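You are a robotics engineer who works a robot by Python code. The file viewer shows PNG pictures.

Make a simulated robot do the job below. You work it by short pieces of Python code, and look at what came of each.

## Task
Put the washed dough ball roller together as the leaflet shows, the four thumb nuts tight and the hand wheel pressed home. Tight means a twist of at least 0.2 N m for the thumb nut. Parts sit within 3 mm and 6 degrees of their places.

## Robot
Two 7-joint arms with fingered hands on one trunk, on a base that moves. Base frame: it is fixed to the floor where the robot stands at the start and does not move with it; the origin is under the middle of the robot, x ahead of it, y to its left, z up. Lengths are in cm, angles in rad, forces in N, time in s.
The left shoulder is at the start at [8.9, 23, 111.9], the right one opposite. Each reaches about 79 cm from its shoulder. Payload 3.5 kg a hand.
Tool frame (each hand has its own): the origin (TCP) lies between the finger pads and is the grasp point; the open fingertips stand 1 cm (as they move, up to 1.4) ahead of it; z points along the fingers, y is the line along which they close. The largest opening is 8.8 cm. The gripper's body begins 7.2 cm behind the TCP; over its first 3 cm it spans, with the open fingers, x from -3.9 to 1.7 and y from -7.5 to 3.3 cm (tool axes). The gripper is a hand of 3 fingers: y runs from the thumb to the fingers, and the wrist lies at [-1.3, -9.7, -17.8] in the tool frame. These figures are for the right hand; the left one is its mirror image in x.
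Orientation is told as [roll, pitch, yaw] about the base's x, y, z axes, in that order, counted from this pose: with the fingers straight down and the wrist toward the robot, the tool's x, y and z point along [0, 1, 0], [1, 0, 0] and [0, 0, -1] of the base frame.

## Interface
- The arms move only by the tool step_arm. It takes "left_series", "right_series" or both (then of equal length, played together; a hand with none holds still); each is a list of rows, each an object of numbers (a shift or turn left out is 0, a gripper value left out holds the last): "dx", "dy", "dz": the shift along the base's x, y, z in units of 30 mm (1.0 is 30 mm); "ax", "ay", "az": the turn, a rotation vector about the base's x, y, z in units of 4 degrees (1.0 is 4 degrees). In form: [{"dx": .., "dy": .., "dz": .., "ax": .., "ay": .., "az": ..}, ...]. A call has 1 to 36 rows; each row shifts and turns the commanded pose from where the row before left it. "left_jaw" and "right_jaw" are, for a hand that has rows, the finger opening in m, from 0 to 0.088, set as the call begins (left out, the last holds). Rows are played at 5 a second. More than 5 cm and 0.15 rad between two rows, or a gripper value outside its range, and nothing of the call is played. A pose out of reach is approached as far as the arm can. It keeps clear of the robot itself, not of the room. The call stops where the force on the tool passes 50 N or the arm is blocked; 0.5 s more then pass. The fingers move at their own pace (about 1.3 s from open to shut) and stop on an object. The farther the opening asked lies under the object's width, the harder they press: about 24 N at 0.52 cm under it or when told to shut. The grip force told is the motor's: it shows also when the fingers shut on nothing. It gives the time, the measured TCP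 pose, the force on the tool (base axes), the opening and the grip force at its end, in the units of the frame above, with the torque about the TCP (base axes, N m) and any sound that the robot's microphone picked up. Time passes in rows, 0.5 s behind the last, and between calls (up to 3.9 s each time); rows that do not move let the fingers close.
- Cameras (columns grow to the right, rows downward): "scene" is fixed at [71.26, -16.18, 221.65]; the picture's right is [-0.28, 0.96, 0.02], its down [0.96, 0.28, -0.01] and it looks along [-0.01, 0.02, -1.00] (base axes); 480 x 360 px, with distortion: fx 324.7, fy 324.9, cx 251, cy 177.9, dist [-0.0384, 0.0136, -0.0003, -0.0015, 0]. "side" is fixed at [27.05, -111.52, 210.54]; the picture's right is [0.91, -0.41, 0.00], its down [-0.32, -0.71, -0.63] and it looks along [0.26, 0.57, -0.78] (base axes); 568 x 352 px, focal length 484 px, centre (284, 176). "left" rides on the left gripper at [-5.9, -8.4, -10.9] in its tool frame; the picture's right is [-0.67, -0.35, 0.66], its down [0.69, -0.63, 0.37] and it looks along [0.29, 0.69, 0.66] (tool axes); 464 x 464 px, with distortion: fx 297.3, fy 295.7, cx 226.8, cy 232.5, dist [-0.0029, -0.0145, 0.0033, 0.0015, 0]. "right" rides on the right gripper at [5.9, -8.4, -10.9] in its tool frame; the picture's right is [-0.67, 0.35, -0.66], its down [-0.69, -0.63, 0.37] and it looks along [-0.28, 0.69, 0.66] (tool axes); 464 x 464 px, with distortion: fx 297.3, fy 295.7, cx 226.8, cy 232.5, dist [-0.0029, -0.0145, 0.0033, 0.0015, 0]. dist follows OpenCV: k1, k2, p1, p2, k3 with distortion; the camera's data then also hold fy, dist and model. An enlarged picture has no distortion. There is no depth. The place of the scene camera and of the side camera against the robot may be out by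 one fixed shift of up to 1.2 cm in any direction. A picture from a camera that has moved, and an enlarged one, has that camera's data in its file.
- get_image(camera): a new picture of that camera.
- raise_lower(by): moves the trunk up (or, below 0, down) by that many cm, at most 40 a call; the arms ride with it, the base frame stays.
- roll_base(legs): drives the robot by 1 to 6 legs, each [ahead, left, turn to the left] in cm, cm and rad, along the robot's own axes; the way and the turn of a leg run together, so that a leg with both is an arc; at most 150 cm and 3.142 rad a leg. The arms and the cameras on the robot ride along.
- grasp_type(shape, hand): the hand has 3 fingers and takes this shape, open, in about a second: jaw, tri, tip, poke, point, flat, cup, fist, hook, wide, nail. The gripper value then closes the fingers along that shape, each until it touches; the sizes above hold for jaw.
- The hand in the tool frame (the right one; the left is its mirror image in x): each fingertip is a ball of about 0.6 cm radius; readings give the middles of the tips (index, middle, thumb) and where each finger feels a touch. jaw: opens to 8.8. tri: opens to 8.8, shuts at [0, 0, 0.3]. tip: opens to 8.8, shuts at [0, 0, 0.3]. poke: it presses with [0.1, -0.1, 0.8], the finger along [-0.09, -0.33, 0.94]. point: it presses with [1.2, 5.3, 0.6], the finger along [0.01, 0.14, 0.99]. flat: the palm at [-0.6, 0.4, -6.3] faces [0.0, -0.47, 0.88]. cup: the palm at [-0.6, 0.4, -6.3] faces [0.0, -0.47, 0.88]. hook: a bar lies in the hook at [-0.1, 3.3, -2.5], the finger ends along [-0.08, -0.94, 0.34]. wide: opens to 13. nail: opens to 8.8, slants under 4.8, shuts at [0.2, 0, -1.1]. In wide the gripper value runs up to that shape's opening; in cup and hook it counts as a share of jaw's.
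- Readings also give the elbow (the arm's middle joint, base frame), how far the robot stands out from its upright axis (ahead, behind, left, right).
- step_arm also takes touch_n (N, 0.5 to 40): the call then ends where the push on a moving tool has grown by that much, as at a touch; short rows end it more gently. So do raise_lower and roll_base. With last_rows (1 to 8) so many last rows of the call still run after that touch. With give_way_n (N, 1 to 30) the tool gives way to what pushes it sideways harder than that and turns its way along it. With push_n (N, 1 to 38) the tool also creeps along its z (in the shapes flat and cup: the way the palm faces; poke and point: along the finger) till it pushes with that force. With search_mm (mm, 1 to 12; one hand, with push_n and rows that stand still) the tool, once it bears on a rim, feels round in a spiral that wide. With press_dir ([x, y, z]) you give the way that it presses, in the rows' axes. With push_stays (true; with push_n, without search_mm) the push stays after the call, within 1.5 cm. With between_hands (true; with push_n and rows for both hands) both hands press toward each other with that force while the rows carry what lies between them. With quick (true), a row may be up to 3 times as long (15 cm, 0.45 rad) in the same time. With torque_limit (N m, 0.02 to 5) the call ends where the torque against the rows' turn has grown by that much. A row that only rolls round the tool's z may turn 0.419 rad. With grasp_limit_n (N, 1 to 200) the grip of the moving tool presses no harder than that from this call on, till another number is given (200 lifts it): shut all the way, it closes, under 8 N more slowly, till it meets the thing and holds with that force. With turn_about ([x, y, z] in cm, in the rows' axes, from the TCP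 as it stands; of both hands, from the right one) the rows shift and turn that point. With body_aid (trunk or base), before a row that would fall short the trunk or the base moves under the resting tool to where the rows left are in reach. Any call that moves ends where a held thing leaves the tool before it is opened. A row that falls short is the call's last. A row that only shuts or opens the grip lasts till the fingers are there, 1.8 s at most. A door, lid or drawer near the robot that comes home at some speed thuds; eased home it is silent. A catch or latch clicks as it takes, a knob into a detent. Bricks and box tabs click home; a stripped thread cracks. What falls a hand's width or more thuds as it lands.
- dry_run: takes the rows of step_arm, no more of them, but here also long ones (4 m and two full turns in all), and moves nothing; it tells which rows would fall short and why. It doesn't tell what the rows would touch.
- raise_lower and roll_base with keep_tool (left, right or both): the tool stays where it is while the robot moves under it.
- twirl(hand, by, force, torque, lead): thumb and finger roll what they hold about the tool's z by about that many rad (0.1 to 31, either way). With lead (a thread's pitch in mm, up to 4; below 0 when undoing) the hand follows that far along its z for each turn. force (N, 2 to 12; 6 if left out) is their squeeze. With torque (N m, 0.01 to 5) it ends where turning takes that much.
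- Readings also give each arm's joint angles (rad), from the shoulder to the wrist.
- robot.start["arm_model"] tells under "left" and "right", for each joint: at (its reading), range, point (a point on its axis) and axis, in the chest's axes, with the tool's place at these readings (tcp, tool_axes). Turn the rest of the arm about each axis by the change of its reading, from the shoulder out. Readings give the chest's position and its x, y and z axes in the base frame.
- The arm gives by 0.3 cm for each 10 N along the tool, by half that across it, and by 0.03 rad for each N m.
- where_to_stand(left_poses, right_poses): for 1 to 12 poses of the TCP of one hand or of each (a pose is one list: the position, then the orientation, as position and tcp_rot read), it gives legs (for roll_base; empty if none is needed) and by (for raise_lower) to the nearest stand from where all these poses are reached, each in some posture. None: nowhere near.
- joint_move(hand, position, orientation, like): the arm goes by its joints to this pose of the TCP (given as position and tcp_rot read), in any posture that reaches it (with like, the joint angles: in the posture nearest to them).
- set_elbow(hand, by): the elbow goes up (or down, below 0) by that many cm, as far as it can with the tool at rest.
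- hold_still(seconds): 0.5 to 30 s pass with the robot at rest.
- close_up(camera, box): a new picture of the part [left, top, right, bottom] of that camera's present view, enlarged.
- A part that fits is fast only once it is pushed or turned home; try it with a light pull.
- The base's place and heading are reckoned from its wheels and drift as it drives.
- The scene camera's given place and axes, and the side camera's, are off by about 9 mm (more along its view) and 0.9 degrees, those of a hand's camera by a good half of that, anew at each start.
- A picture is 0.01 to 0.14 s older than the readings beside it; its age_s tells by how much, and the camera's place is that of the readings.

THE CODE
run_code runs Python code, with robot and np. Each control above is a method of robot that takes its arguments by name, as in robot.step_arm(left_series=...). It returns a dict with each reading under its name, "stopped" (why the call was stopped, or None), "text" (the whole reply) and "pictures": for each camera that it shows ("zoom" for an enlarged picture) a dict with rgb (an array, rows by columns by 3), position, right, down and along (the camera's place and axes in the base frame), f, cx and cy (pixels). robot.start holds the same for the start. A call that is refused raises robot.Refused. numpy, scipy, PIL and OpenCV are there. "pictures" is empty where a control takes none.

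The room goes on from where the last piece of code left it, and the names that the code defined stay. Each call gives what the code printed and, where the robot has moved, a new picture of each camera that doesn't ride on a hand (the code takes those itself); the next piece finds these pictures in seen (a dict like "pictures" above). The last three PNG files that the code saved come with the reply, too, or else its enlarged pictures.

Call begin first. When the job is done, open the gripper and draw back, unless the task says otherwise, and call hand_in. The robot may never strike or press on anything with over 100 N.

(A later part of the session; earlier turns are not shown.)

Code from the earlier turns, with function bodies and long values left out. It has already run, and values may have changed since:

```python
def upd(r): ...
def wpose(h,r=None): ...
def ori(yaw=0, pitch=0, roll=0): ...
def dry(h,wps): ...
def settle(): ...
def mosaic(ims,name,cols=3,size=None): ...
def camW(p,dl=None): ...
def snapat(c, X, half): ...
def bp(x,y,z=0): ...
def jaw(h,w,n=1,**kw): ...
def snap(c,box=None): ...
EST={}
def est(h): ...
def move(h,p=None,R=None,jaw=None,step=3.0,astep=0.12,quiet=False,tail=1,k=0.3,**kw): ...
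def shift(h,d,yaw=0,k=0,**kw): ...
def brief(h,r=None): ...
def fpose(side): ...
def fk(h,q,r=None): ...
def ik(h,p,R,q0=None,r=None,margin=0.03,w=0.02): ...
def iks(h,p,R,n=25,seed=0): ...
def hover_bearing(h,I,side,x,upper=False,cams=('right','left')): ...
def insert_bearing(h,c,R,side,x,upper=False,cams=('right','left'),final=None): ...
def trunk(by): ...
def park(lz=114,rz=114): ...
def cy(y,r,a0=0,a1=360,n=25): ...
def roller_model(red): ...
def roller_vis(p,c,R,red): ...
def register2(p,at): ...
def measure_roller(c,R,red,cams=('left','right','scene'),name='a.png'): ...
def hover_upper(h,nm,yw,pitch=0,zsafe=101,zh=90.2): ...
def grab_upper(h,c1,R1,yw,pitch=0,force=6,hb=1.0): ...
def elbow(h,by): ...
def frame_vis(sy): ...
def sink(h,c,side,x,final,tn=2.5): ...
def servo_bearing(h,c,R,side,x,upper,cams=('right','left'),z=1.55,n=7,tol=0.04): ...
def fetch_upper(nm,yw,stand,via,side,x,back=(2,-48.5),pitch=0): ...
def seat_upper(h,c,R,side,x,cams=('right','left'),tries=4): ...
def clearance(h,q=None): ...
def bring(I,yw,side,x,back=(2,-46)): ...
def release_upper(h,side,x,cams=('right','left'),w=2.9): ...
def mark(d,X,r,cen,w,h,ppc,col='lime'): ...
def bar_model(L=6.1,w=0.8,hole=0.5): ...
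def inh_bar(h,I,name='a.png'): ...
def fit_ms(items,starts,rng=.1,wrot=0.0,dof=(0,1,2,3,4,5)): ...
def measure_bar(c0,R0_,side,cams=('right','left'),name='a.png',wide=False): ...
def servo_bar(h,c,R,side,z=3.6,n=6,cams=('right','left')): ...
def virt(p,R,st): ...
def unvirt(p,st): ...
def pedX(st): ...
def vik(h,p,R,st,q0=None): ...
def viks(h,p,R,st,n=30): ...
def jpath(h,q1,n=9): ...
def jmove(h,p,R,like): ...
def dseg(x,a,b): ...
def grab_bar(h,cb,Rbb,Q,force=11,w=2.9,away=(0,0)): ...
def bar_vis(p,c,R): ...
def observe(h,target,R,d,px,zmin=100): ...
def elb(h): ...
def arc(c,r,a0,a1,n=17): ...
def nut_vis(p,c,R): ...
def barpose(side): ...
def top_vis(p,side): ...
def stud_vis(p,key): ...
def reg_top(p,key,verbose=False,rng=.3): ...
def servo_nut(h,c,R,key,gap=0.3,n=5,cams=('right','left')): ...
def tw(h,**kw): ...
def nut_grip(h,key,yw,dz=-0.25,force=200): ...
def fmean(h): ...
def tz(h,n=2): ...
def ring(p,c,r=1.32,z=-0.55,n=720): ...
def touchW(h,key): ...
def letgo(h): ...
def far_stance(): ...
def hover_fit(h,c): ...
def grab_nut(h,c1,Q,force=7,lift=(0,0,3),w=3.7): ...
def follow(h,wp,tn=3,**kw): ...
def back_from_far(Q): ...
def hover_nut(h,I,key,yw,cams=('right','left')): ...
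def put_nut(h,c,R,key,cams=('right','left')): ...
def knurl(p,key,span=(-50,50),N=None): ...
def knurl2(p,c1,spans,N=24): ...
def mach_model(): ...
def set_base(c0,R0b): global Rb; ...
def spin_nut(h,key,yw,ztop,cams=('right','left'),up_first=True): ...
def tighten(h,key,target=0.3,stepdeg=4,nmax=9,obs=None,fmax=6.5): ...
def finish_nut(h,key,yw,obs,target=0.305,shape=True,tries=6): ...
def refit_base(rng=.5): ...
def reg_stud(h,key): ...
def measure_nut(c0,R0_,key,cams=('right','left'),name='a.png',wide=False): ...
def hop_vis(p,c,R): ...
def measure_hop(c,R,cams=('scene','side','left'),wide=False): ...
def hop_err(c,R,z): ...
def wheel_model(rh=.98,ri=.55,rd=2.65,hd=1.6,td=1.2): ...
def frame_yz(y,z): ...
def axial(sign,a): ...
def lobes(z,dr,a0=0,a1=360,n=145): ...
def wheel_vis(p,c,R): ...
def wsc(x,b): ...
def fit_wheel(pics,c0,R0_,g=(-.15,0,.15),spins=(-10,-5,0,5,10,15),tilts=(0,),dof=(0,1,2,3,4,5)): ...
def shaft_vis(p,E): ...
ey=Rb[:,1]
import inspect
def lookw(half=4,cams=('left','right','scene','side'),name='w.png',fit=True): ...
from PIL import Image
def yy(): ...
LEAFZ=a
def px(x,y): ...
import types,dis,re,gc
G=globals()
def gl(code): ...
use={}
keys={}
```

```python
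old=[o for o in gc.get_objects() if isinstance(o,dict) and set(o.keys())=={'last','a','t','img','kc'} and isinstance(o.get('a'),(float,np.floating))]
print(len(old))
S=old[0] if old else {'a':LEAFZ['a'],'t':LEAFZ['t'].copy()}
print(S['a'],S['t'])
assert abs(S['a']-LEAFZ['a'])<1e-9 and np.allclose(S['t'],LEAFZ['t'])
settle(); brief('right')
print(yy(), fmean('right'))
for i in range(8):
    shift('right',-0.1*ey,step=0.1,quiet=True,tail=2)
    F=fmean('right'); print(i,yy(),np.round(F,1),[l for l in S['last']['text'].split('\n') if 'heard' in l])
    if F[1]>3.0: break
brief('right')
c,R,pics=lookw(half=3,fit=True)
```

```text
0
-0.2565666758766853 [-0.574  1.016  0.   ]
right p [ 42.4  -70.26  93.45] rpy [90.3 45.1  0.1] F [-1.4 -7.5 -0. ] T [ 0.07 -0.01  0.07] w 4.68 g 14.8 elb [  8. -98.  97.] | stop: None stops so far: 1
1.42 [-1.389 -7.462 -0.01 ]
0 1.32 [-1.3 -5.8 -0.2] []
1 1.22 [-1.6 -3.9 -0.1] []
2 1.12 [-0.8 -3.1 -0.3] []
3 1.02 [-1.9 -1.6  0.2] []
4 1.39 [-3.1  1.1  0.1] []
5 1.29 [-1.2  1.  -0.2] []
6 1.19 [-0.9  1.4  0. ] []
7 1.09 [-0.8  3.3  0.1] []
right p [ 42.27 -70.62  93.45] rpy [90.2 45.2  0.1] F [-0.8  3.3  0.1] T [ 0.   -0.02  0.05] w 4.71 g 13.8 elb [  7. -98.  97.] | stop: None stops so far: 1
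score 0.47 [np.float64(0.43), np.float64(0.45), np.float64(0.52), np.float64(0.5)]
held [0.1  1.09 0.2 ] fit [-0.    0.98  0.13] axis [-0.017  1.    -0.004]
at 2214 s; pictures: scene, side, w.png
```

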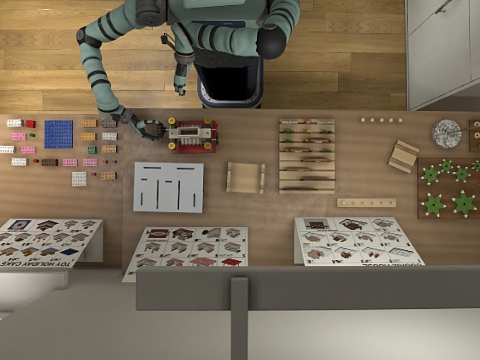

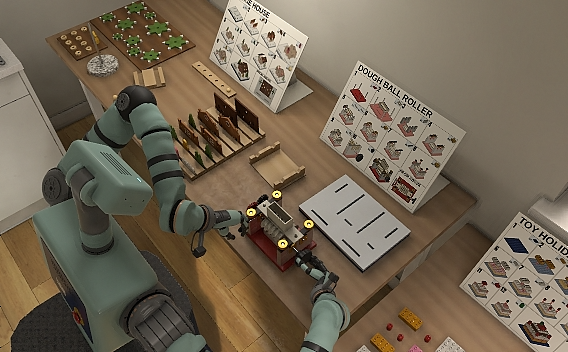

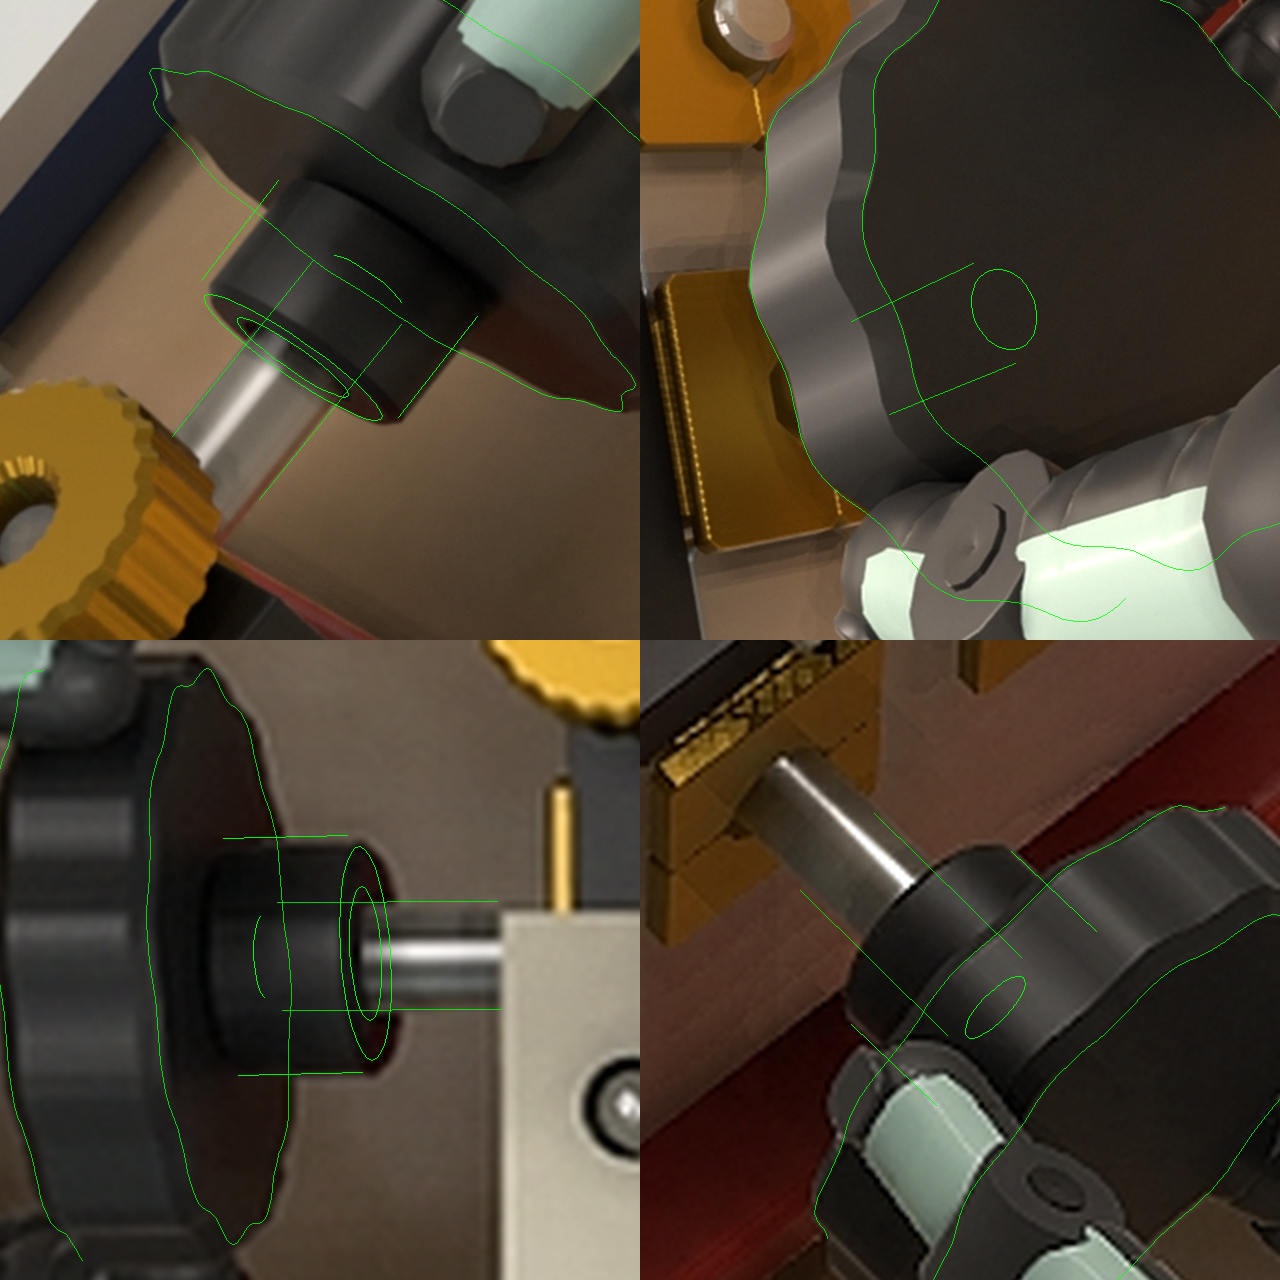

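```python
def heard(): return [l for l in S['last']['text'].split('\n') if 'heard' in l]
for i in range(3):
    shift('right',-0.08*ey,step=0.1,quiet=True,tail=2)
    F=fmean('right'); print(i,np.round(wpose('right')[0],2),np.round(F,1),heard())
    if F[1]>5.0: break
pa=snapat('scene',bp(-2,0,6),14)
r=upd(robot.step_arm(right_series=[{'dx':0}]*18,push_n=10)); EST.pop('right',None); brief('right')
pb=snapat('scene',bp(-2,0,6),14)
mosaic([Image.fromarray(p['rgb']).resize((960,720),Image.BICUBIC) for p in (pa,pb)],'a.png',cols=2)
```

```text
0 [ 42.26 -70.63  93.42] [-0.1  4.6  0.1] []
1 [ 42.35 -70.63  93.41] [-0.5  6.  -0. ] []
right p [ 42.36 -70.12  93.49] rpy [90.2 45.1 -0.1] F [-1.5 -9.   0. ] T [0.03 0.   0.04] w 4.72 g 14.2 elb [  8. -97.  97.] | stop: None stops so far: 1
at 2219 s; pictures: scene, side, a.png
```

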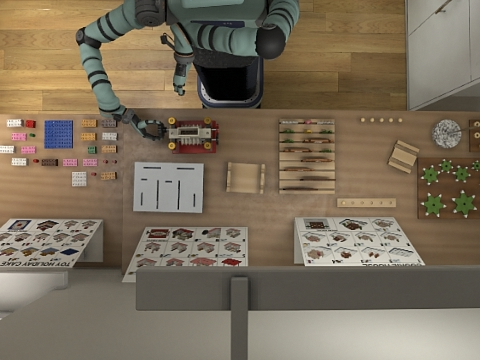

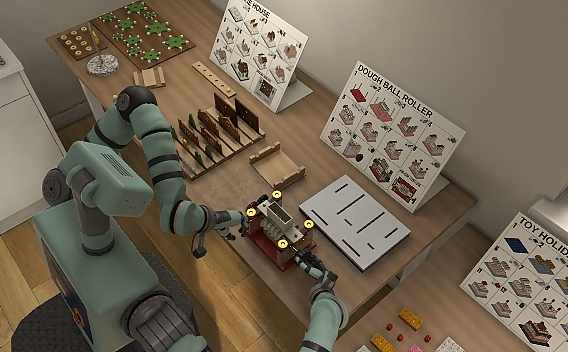

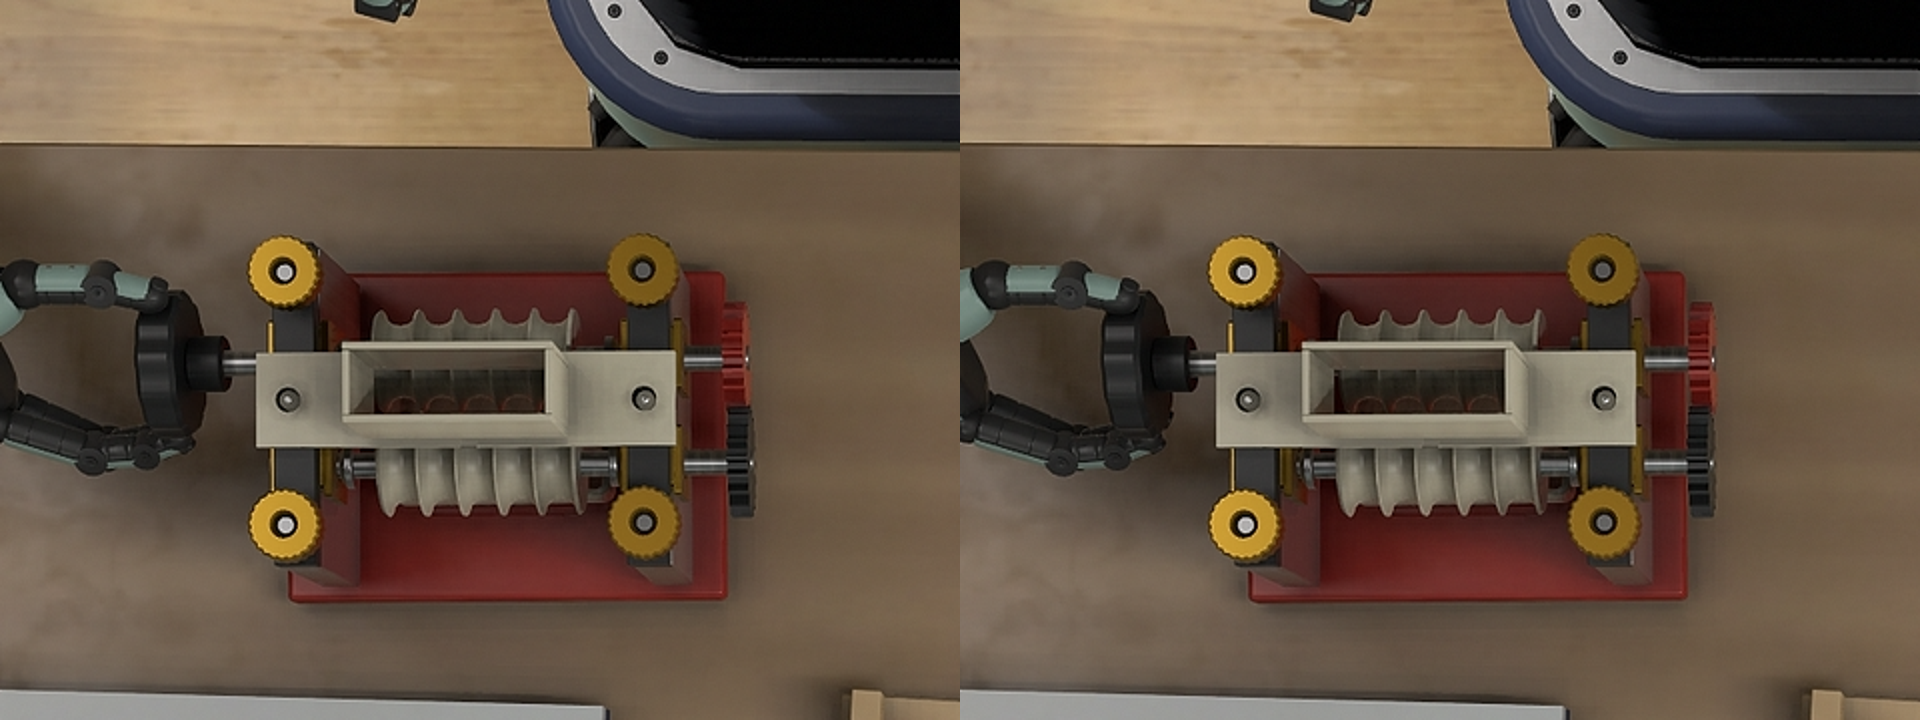

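```python
for i in range(10):
    shift('right',-0.08*ey+np.array([-0.01,0,0]),step=0.1,quiet=True,tail=2)
    F=fmean('right'); y_=wpose('right')[0][1]; print(i,np.round(wpose('right')[0],2),np.round(F,1),heard())
    if F[1]>0.6 and y_<-70.38: break
jaw('right',7.2,n=6); settle(); brief('right'); print(S['last'].get('right_touch'))
shift('right',-2.5*ey,step=0.5,touch_n=3)
shift('right',-2.0*ey+np.array([0,0,1.5]),step=1,touch_n=3); settle()
pb=snapat('scene',bp(-2,-2,6),14); pc=snapat('side',bp(-2,-2,6),12)
mosaic([Image.fromarray(p['rgb']).resize((960,int(960*p['rgb'].shape[0]/p['rgb'].shape[1])),Image.BICUBIC) for p in (pb,pc)],'a.png',cols=2)
```

```text
0 [ 42.35 -70.15  93.44] [-1.8 -8.5  1.2] []
1 [ 42.32 -70.16  93.44] [-0.8 -7.9  0.7] []
2 [ 42.32 -70.16  93.44] [-0.6 -6.8  0. ] []
3 [ 42.32 -70.42  93.51] [-0.2 -5.3 -0.2] []
4 [ 42.34 -70.43  93.52] [-0.5 -2.9 -0.4] []
5 [ 42.34 -70.43  93.52] [-0.2 -2.5  0.3] []
6 [ 42.27 -70.38  93.4 ] [-0. -1. -0.] []
7 [ 42.29 -70.39  93.4 ] [ 0.5  0.3 -0.2] []
8 [ 42.31 -70.38  93.28] [-0.3  1.3  0.9] []
right p [ 42.32 -70.44  93.24] rpy [90.1 45.1 -0.1] F [-0.   0.2  0. ] T [-0.02 -0.01  0.  ] w 7.11 g 0.1 elb [  7. -98.  97.] | stop: None stops so far: 1
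None
right p [ 42.3  -73.13  93.48] rpy [90.1 45.1 -0.1] F [-0.5 -0.2 -0.2] T [ 0.01  0.02 -0.01] w 7.11 g 0.0 elb [  6. -98.  97.] | stop: None stops so far: 1
right p [ 42.33 -75.12  95.03] rpy [90.1 45.1 -0.1] F [ 0.2 -0.3  0.1] T [-0.01  0.02  0.  ] w 7.11 g 0.1 elb [  6. -98.  99.] | stop: None stops so far: 1
at 2232 s; pictures: scene, side, a.png
```

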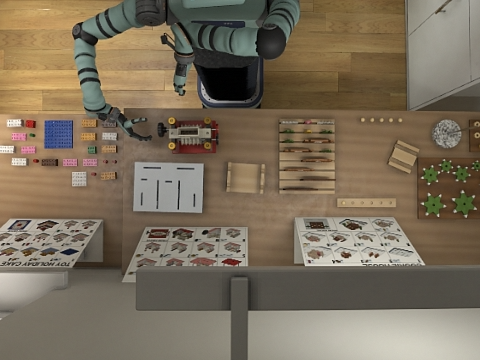

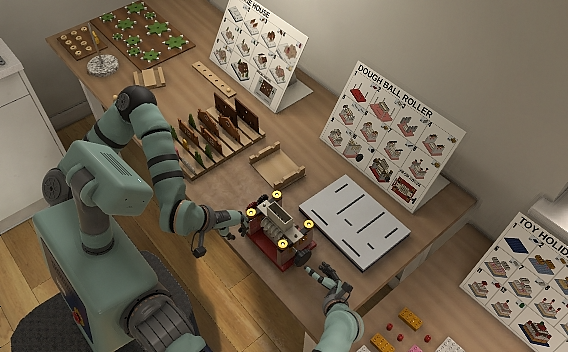

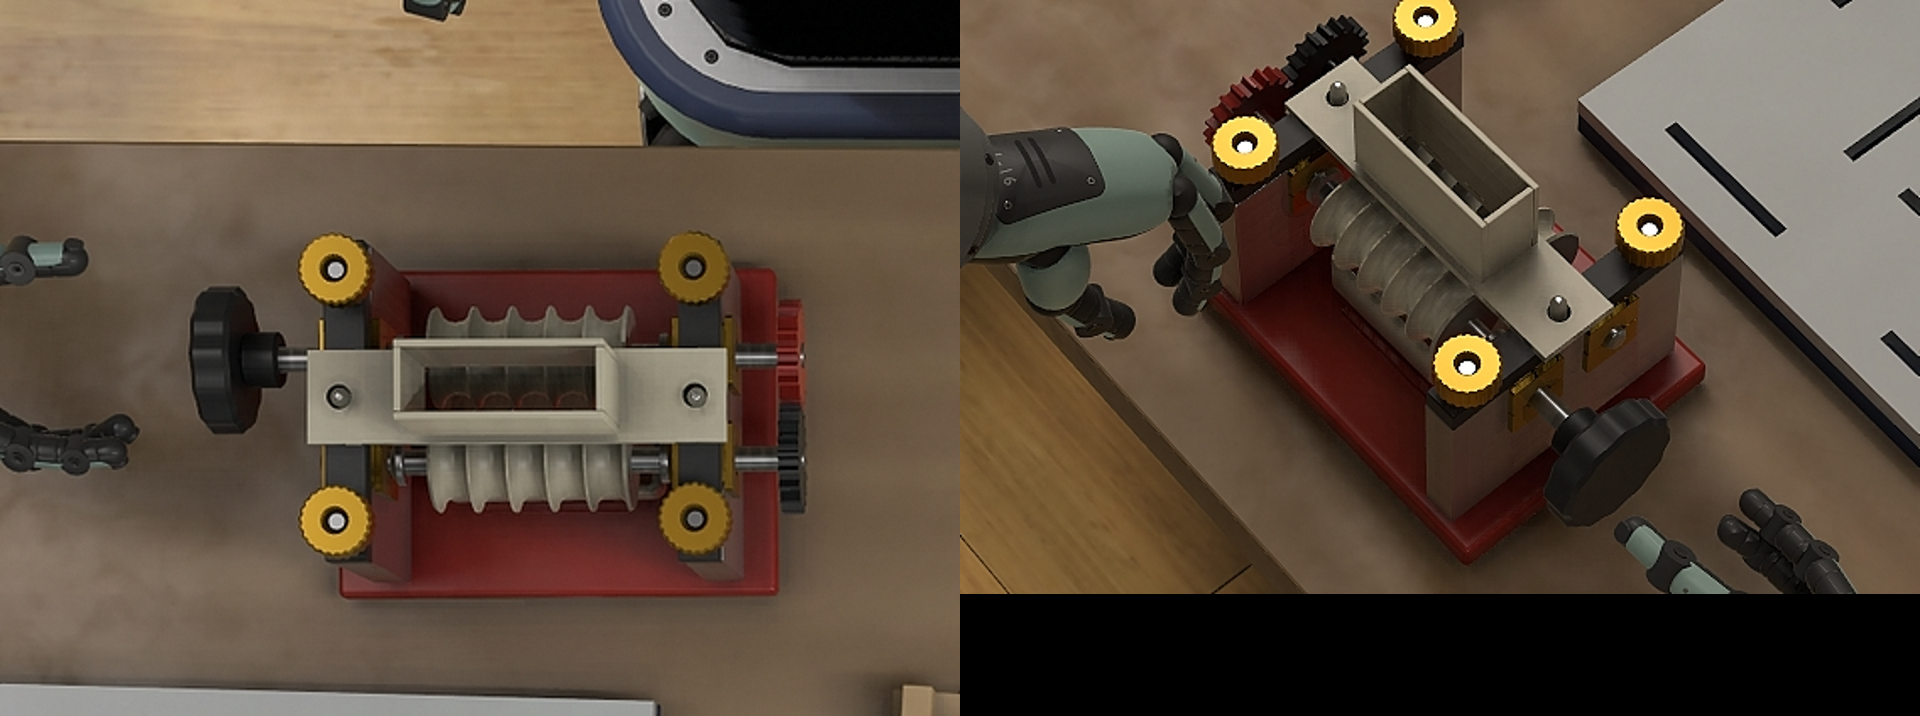

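```python
snap('right'); snap('left')
pr=snapat('right',bp(0,-7.5,8.3),3.5); pr2=snapat('right',bp(0,-7.5,7.5),7.5)
pl=snapat('left',bp(-1,-6.5,8.3),4); pl2=snapat('left',bp(-2,0,6),12)
print(camW(pr)[0],camW(pl)[0])
def big(p,n=900,g=1.3): return Image.fromarray(np.clip(p['rgb']*g,0,255).astype(np.uint8)).resize((n,int(n*p['rgb'].shape[0]/p['rgb'].shape[1])),Image.BICUBIC)
mosaic([big(p) for p in (pr,pr2,pl,pl2)],'a.png',cols=2)
```

```text
[ 39.984 -85.698 105.421] [ 18.416 -63.304 115.648]
at 2232 s; pictures: a.png
```

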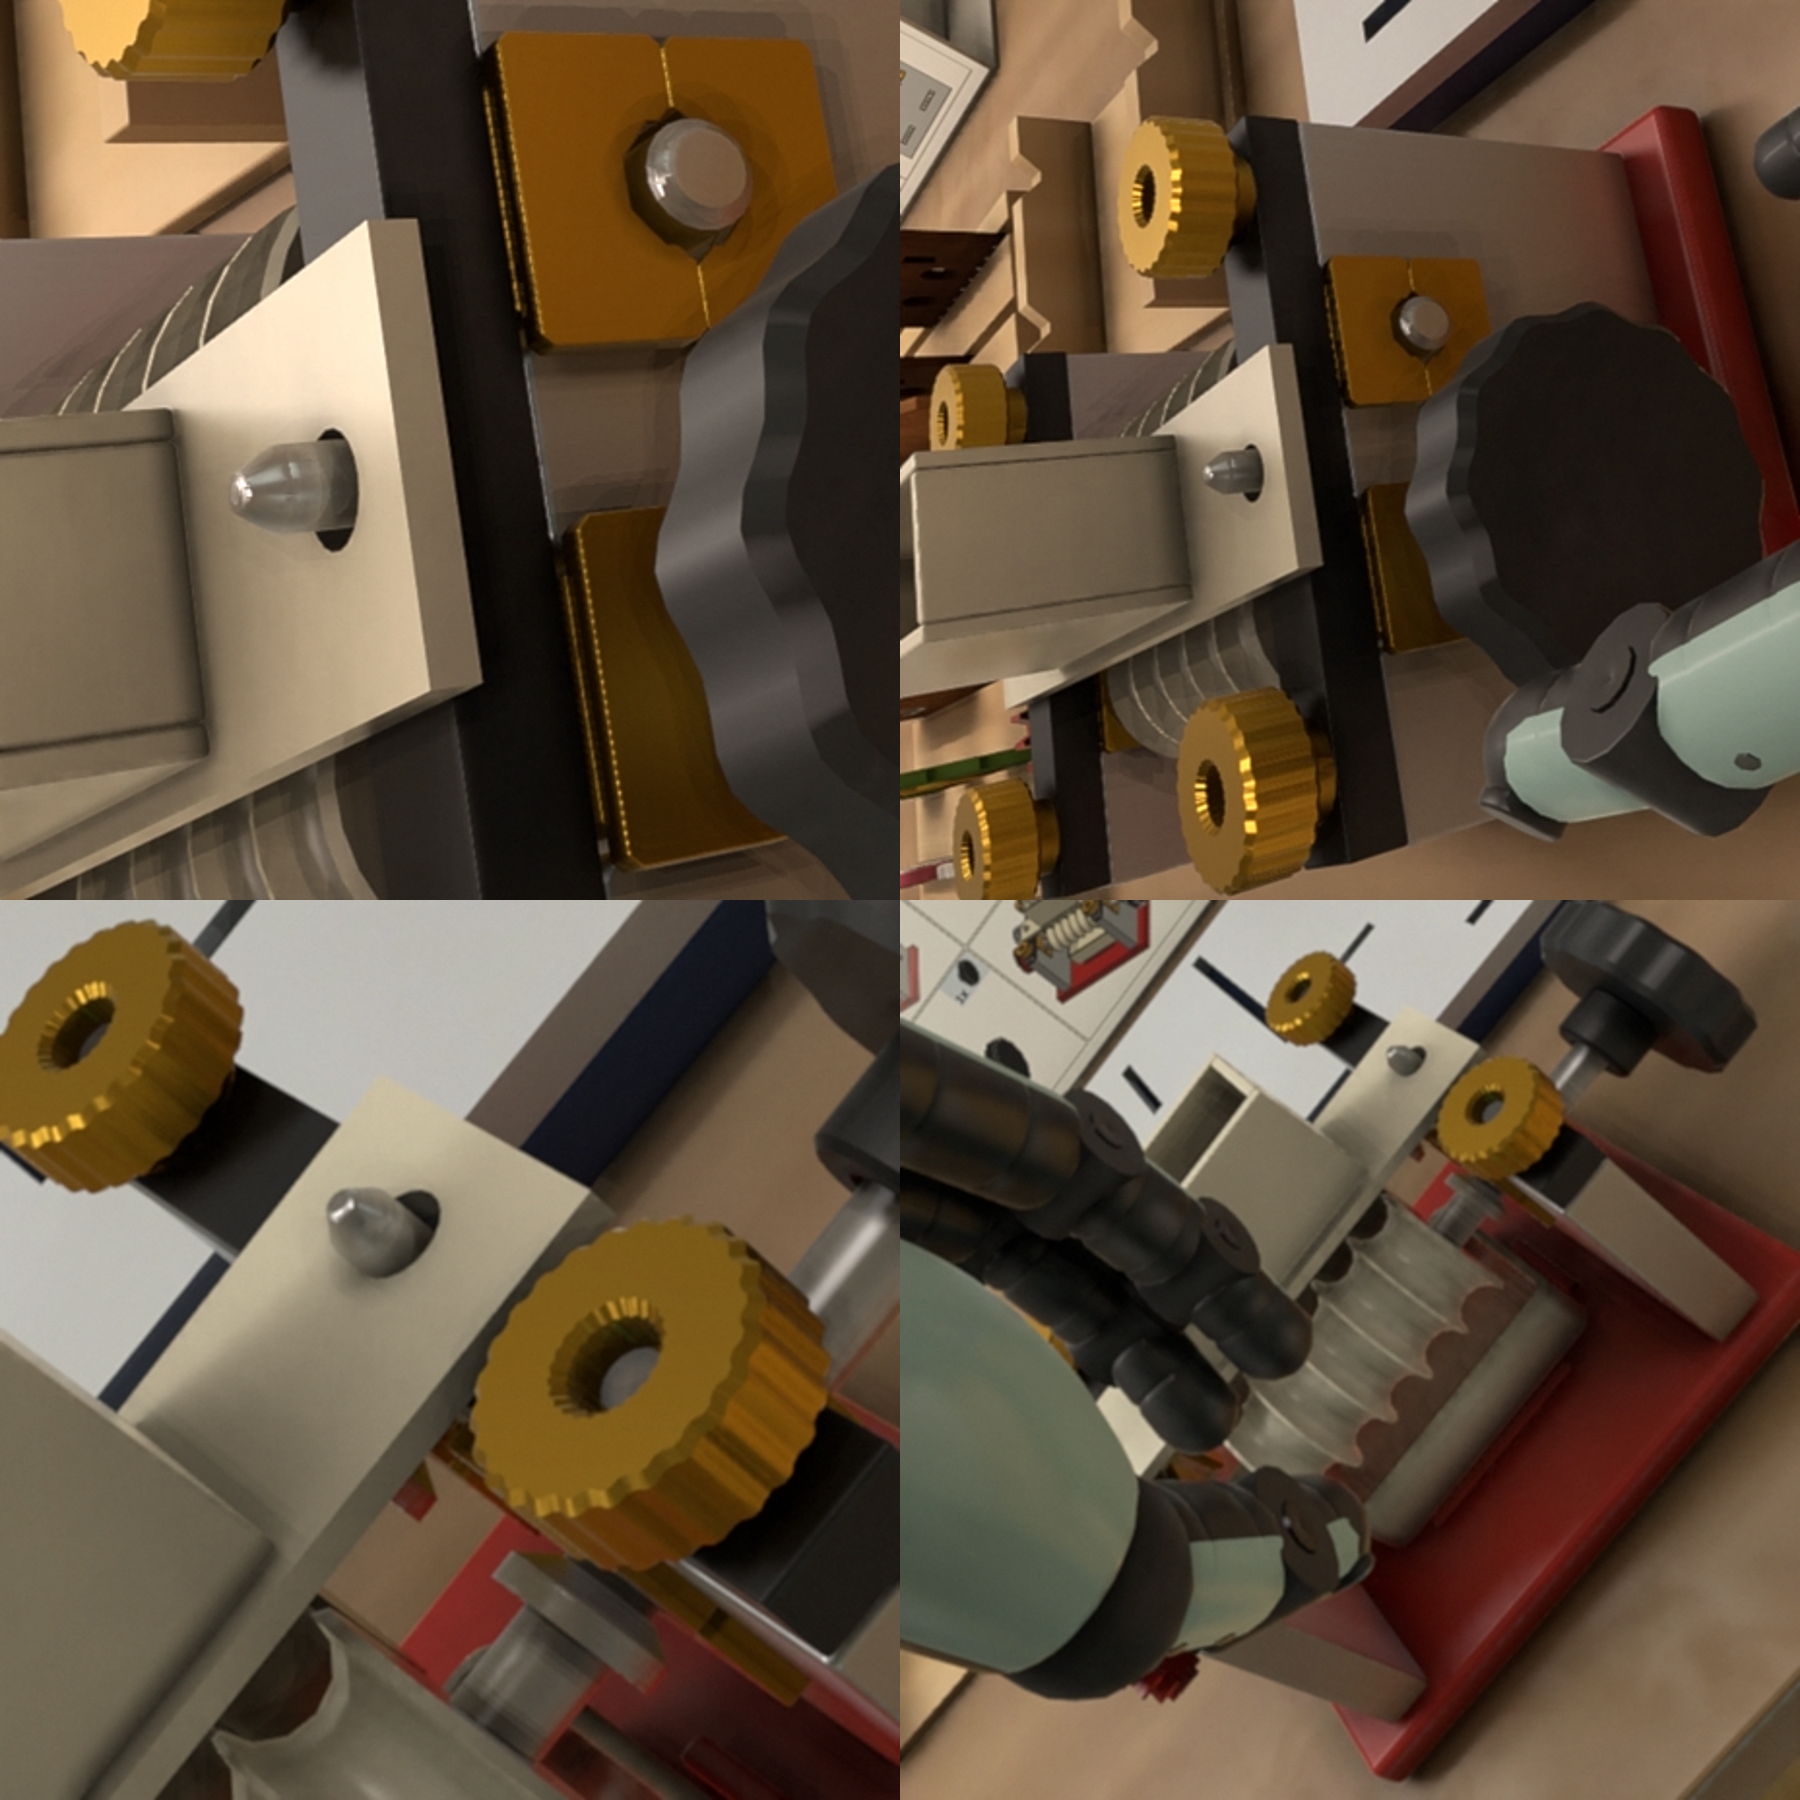

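```python
pr=snapat('right',bp(-2.5,6.8,8.6),4)
Pl=np.array([29.0,-47.0,101.5]); Ql=ori(-15,-35)
print(dry('left',[([29,-55,108],Ql),(Pl,Ql)]).split('\n')[0])
big(pr).save('a.png')
```

```text
left hand would fall short: row 2, 3, 4 (row 2: the arm would meet the robot's body; short by 0.5 cm and 0.052 rad; the last pose is in reach with the trunk moved by 10.0 cm; with body_aid the robot looks for a place from which the rows are in reach)
at 2232 s; pictures: scene, side, a.png
```

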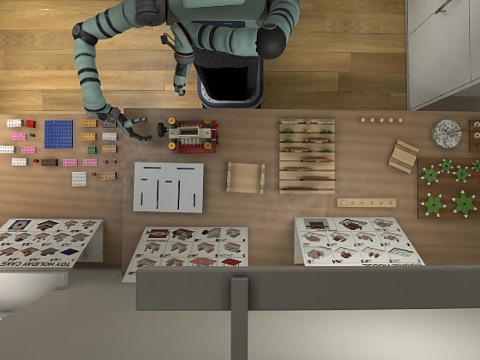

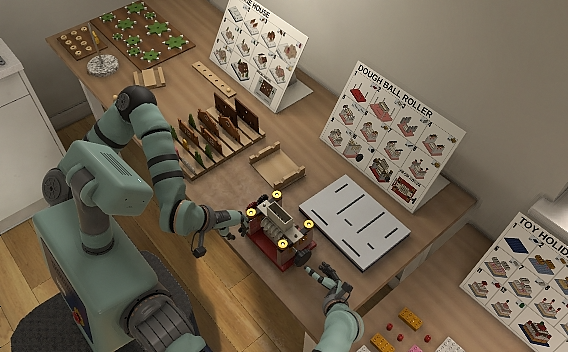

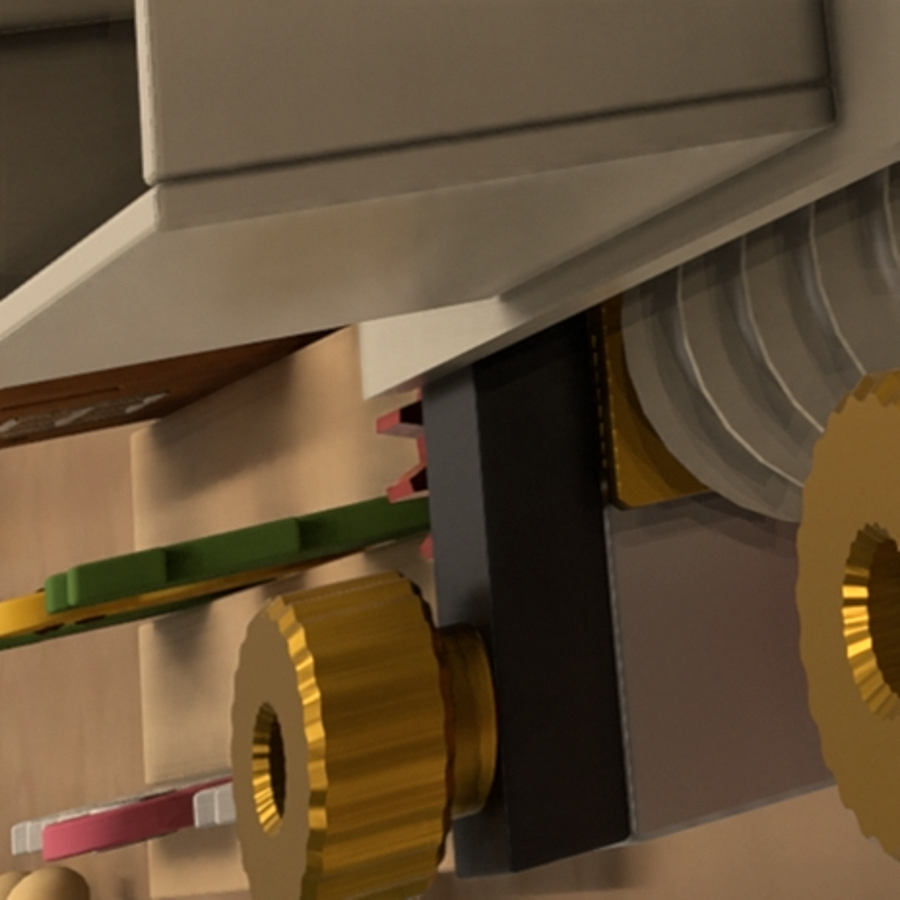

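```python
P,Q=est('right')
wp=[(P+[0,-1,8],Q),(P+[-4,-3,18],Q)]
print(dry('right',wp).split('\n')[0])
shift('right',[0,-1,8],step=1.5,touch_n=4)
for Pl,Ql in [([36,-42,104],ori(-70,-35)),([35,-42,104],ori(-50,-30)),([34,-44,104],ori(-40,-20)),([33,-44,104],ori(-20,-10))]:
    print(Pl,dry('left',[([30,-54,110],ori(-20,-10)),([Pl[0],Pl[1],110],Ql),(Pl,Ql)]).split('\n')[0])
```

```text
every row is in reach
right p [ 42.45 -75.93 103.09] rpy [90.  45.1 -0.1] F [-0.2 -0.4  0.1] T [0.01 0.02 0.  ] w 7.11 g 0.1 elb [  7. -99. 103.] | stop: None stops so far: 1
[36, -42, 104] every row is in reach
[35, -42, 104] every row is in reach
[34, -44, 104] every row is in reach
[33, -44, 104] every row is in reach
at 2235 s; pictures: scene, side
```

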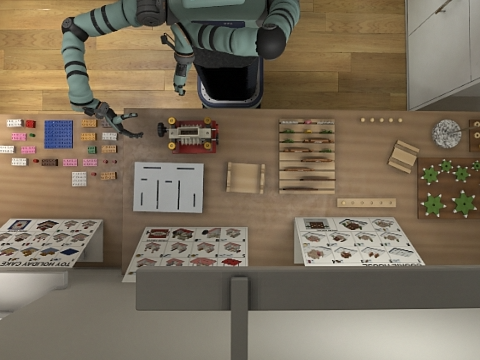

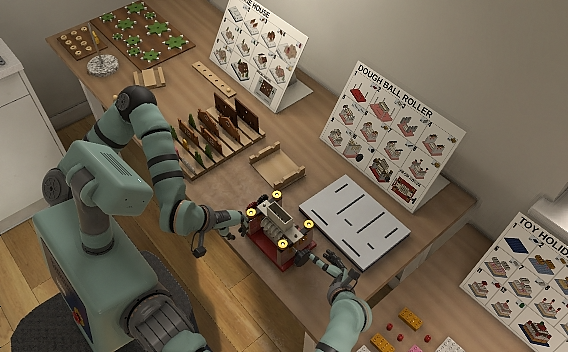

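```python
Ql=ori(-70,-20)
wp=[([30,-54,110],ori(-20,-10)),([37,-40,110],Ql),([37,-40,98],Ql)]
t=dry('left',wp).split('\n')[0]; print(t)
if 'every row' in t:
    move('left',*wp[0],quiet=True); move('left',*wp[1],quiet=True); move('left',*wp[2],step=1.5,touch_n=3); settle()
    p0=snap('left'); print(camW(p0)[0])
    pl=snapat('left',bp(0,7.5,8.3),4); pl2=snapat('left',bp(0,5,6),11)
    mosaic([big(p) for p in (pl,pl2)],'a.png',cols=2)
```

```text
every row is in reach
left p [ 36.84 -40.02  98.14] rpy [ -0.1 -19.7 -69.9] F [-1.1  0.1  0.8] T [-0.01 -0.05 -0.03] w 1.24 g 0.1 elb [ 22.   1. 111.] | stop: None stops so far: 1
[ 27.391 -31.27  106.079]
at 2244 s; pictures: scene, side, a.png
```

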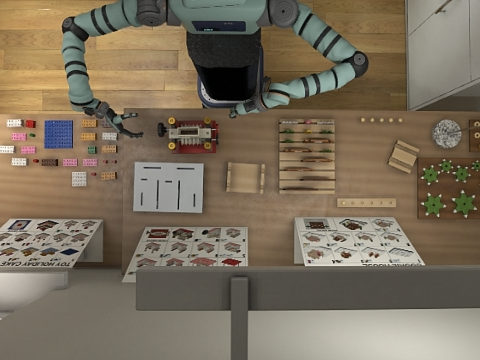

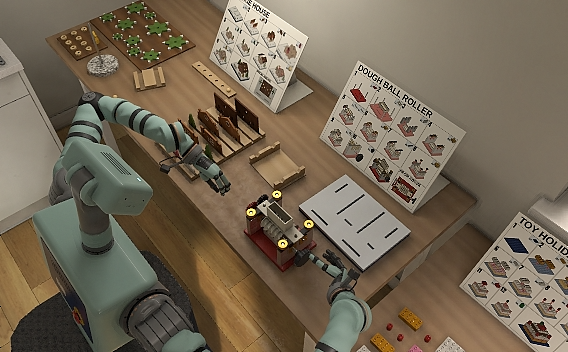

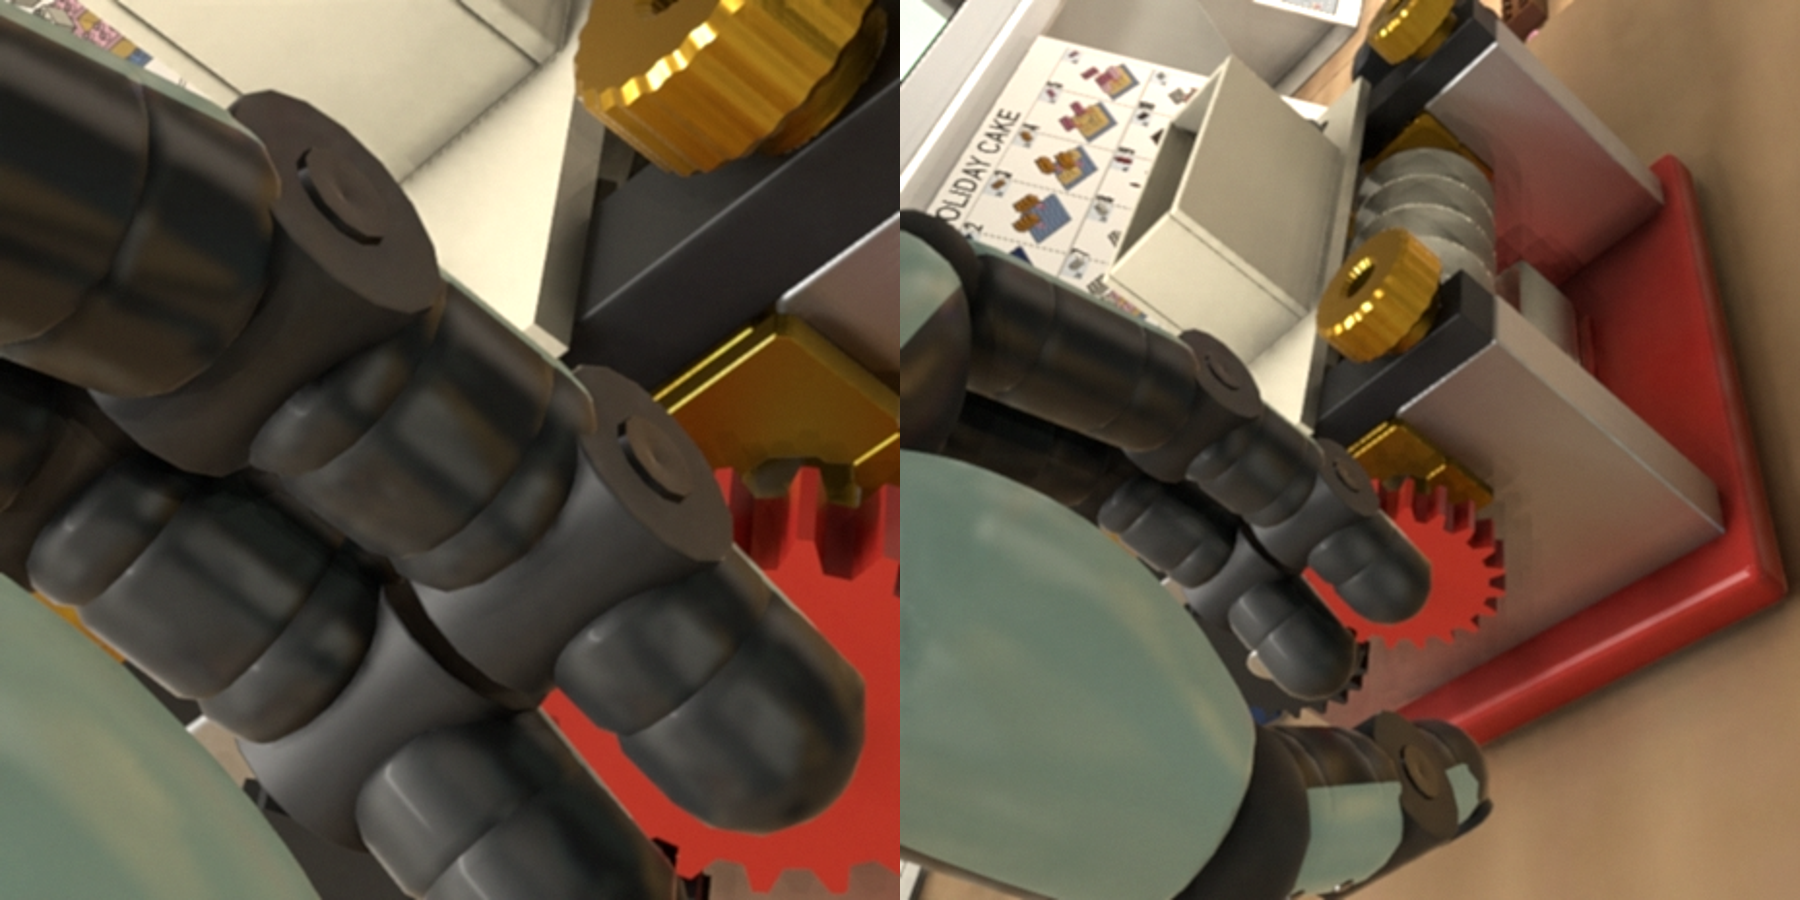

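```python
wp=[([48,-39,98.5],ori(-65,-20))]
t=dry('left',wp).split('\n')[0]; print(t)
if 'every row' in t:
    move('left',*wp[0],step=1.5,touch_n=3); settle()
    p0=snap('left'); print(camW(p0)[0])
    pl=snapat('left',bp(0,7.5,8.0),4.5); pl2=snapat('left',bp(0,5,6),11)
    mosaic([big(p,g=1.1) for p in (pl,pl2)],'a.png',cols=2)
```

```text
every row is in reach
left p [ 47.93 -38.97  98.54] rpy [  0.2 -20.2 -65. ] F [ 0.5 -1.2  0.3] T [-0.02  0.01  0.  ] w 1.24 g 0.0 elb [ 25.  -2. 109.] | stop: None stops so far: 1
[ 37.707 -30.998 106.319]
at 2250 s; pictures: scene, side, a.png
```

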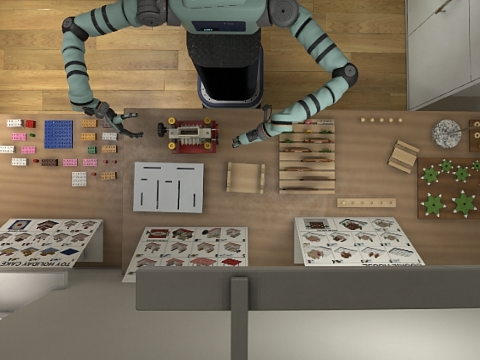

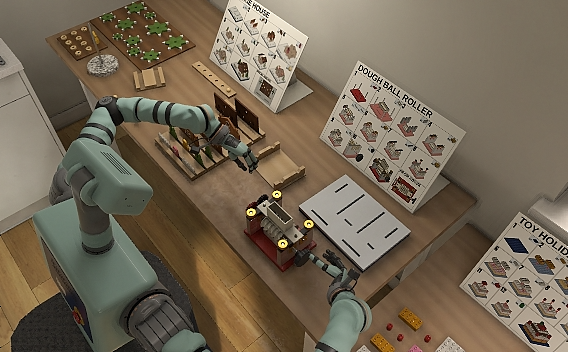

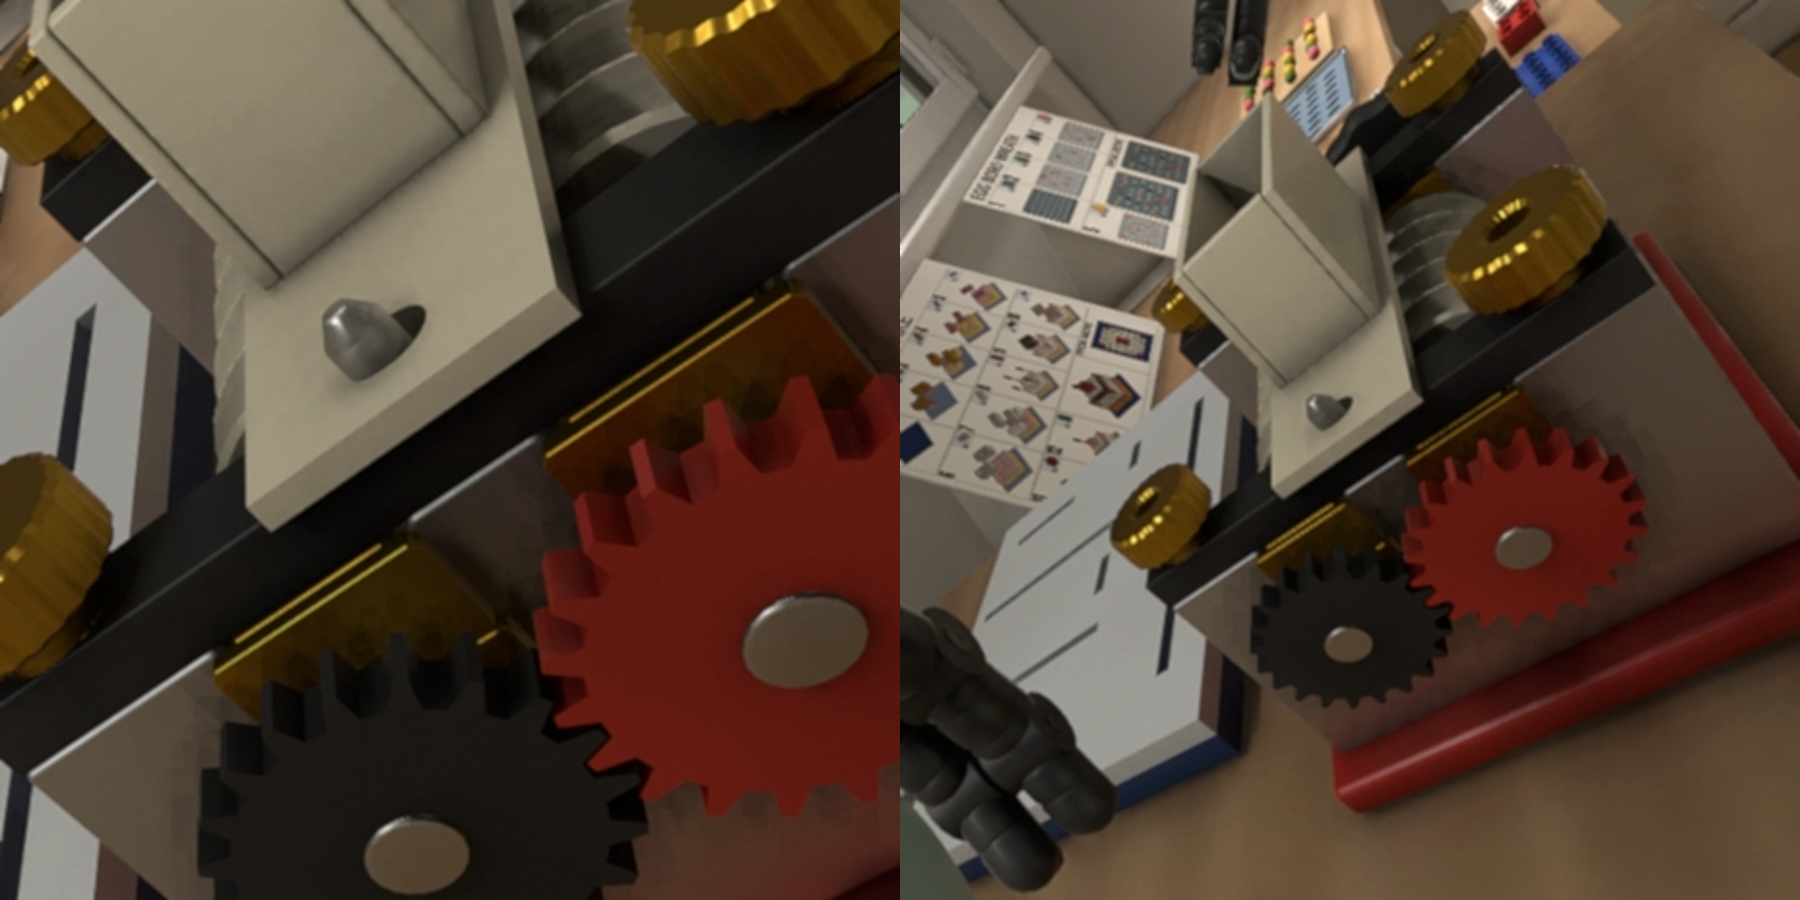

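```python
shift('left',[0,0,14],step=2,quiet=True)
wp=[([30,-30,116],ori(-30,-10))]
t=dry('left',wp).split('\n')[0]; print(t)
if 'every row' in t: move('left',*wp[0],jaw=8)
P,Q=est('right'); wp=[(P+[0,-2,10],Q),(P+[-12,-6,13],Q)]
t=dry('right',wp).split('\n')[0]; print(t)
if 'every row' in t:
    move('right',*wp[0],quiet=True); move('right',*wp[1],jaw=8)
settle()
ims=[]
for cam in ('scene','side'):
    a0=robot.start['pictures'][cam]['rgb']; a1=snap(cam)['rgb']
    for im in (a0,a1): ims.append(Image.fromarray(im).resize((960,int(960*im.shape[0]/im.shape[1])),Image.BICUBIC))
mosaic(ims,'a.png',cols=2)
pb=snapat('scene',bp(0,-1,6),12); pc=snapat('side',bp(0,-1,6),11)
mosaic([big(p,960,1.15) for p in (pb,pc)],'b.png',cols=2)
```

```text
every row is in reach
left p [ 30.03 -30.07 115.99] rpy [ -0.1 -10.3 -30.1] F [0.7 0.  0.4] T [0.   0.01 0.02] w 7.94 g 0.0 elb [ 11.   4. 123.] | stop: None stops so far: 1
every row is in reach
right p [ 30.28 -82.19 115.85] rpy [90.  45.1 -0.1] F [-0.4 -0.9  0.7] T [-0.05 -0.03 -0.02] w 8.07 g 0.1 elb [  3. -99. 100.] | stop: None stops so far: 1
at 2258 s; pictures: scene, side, a.png, b.png
```

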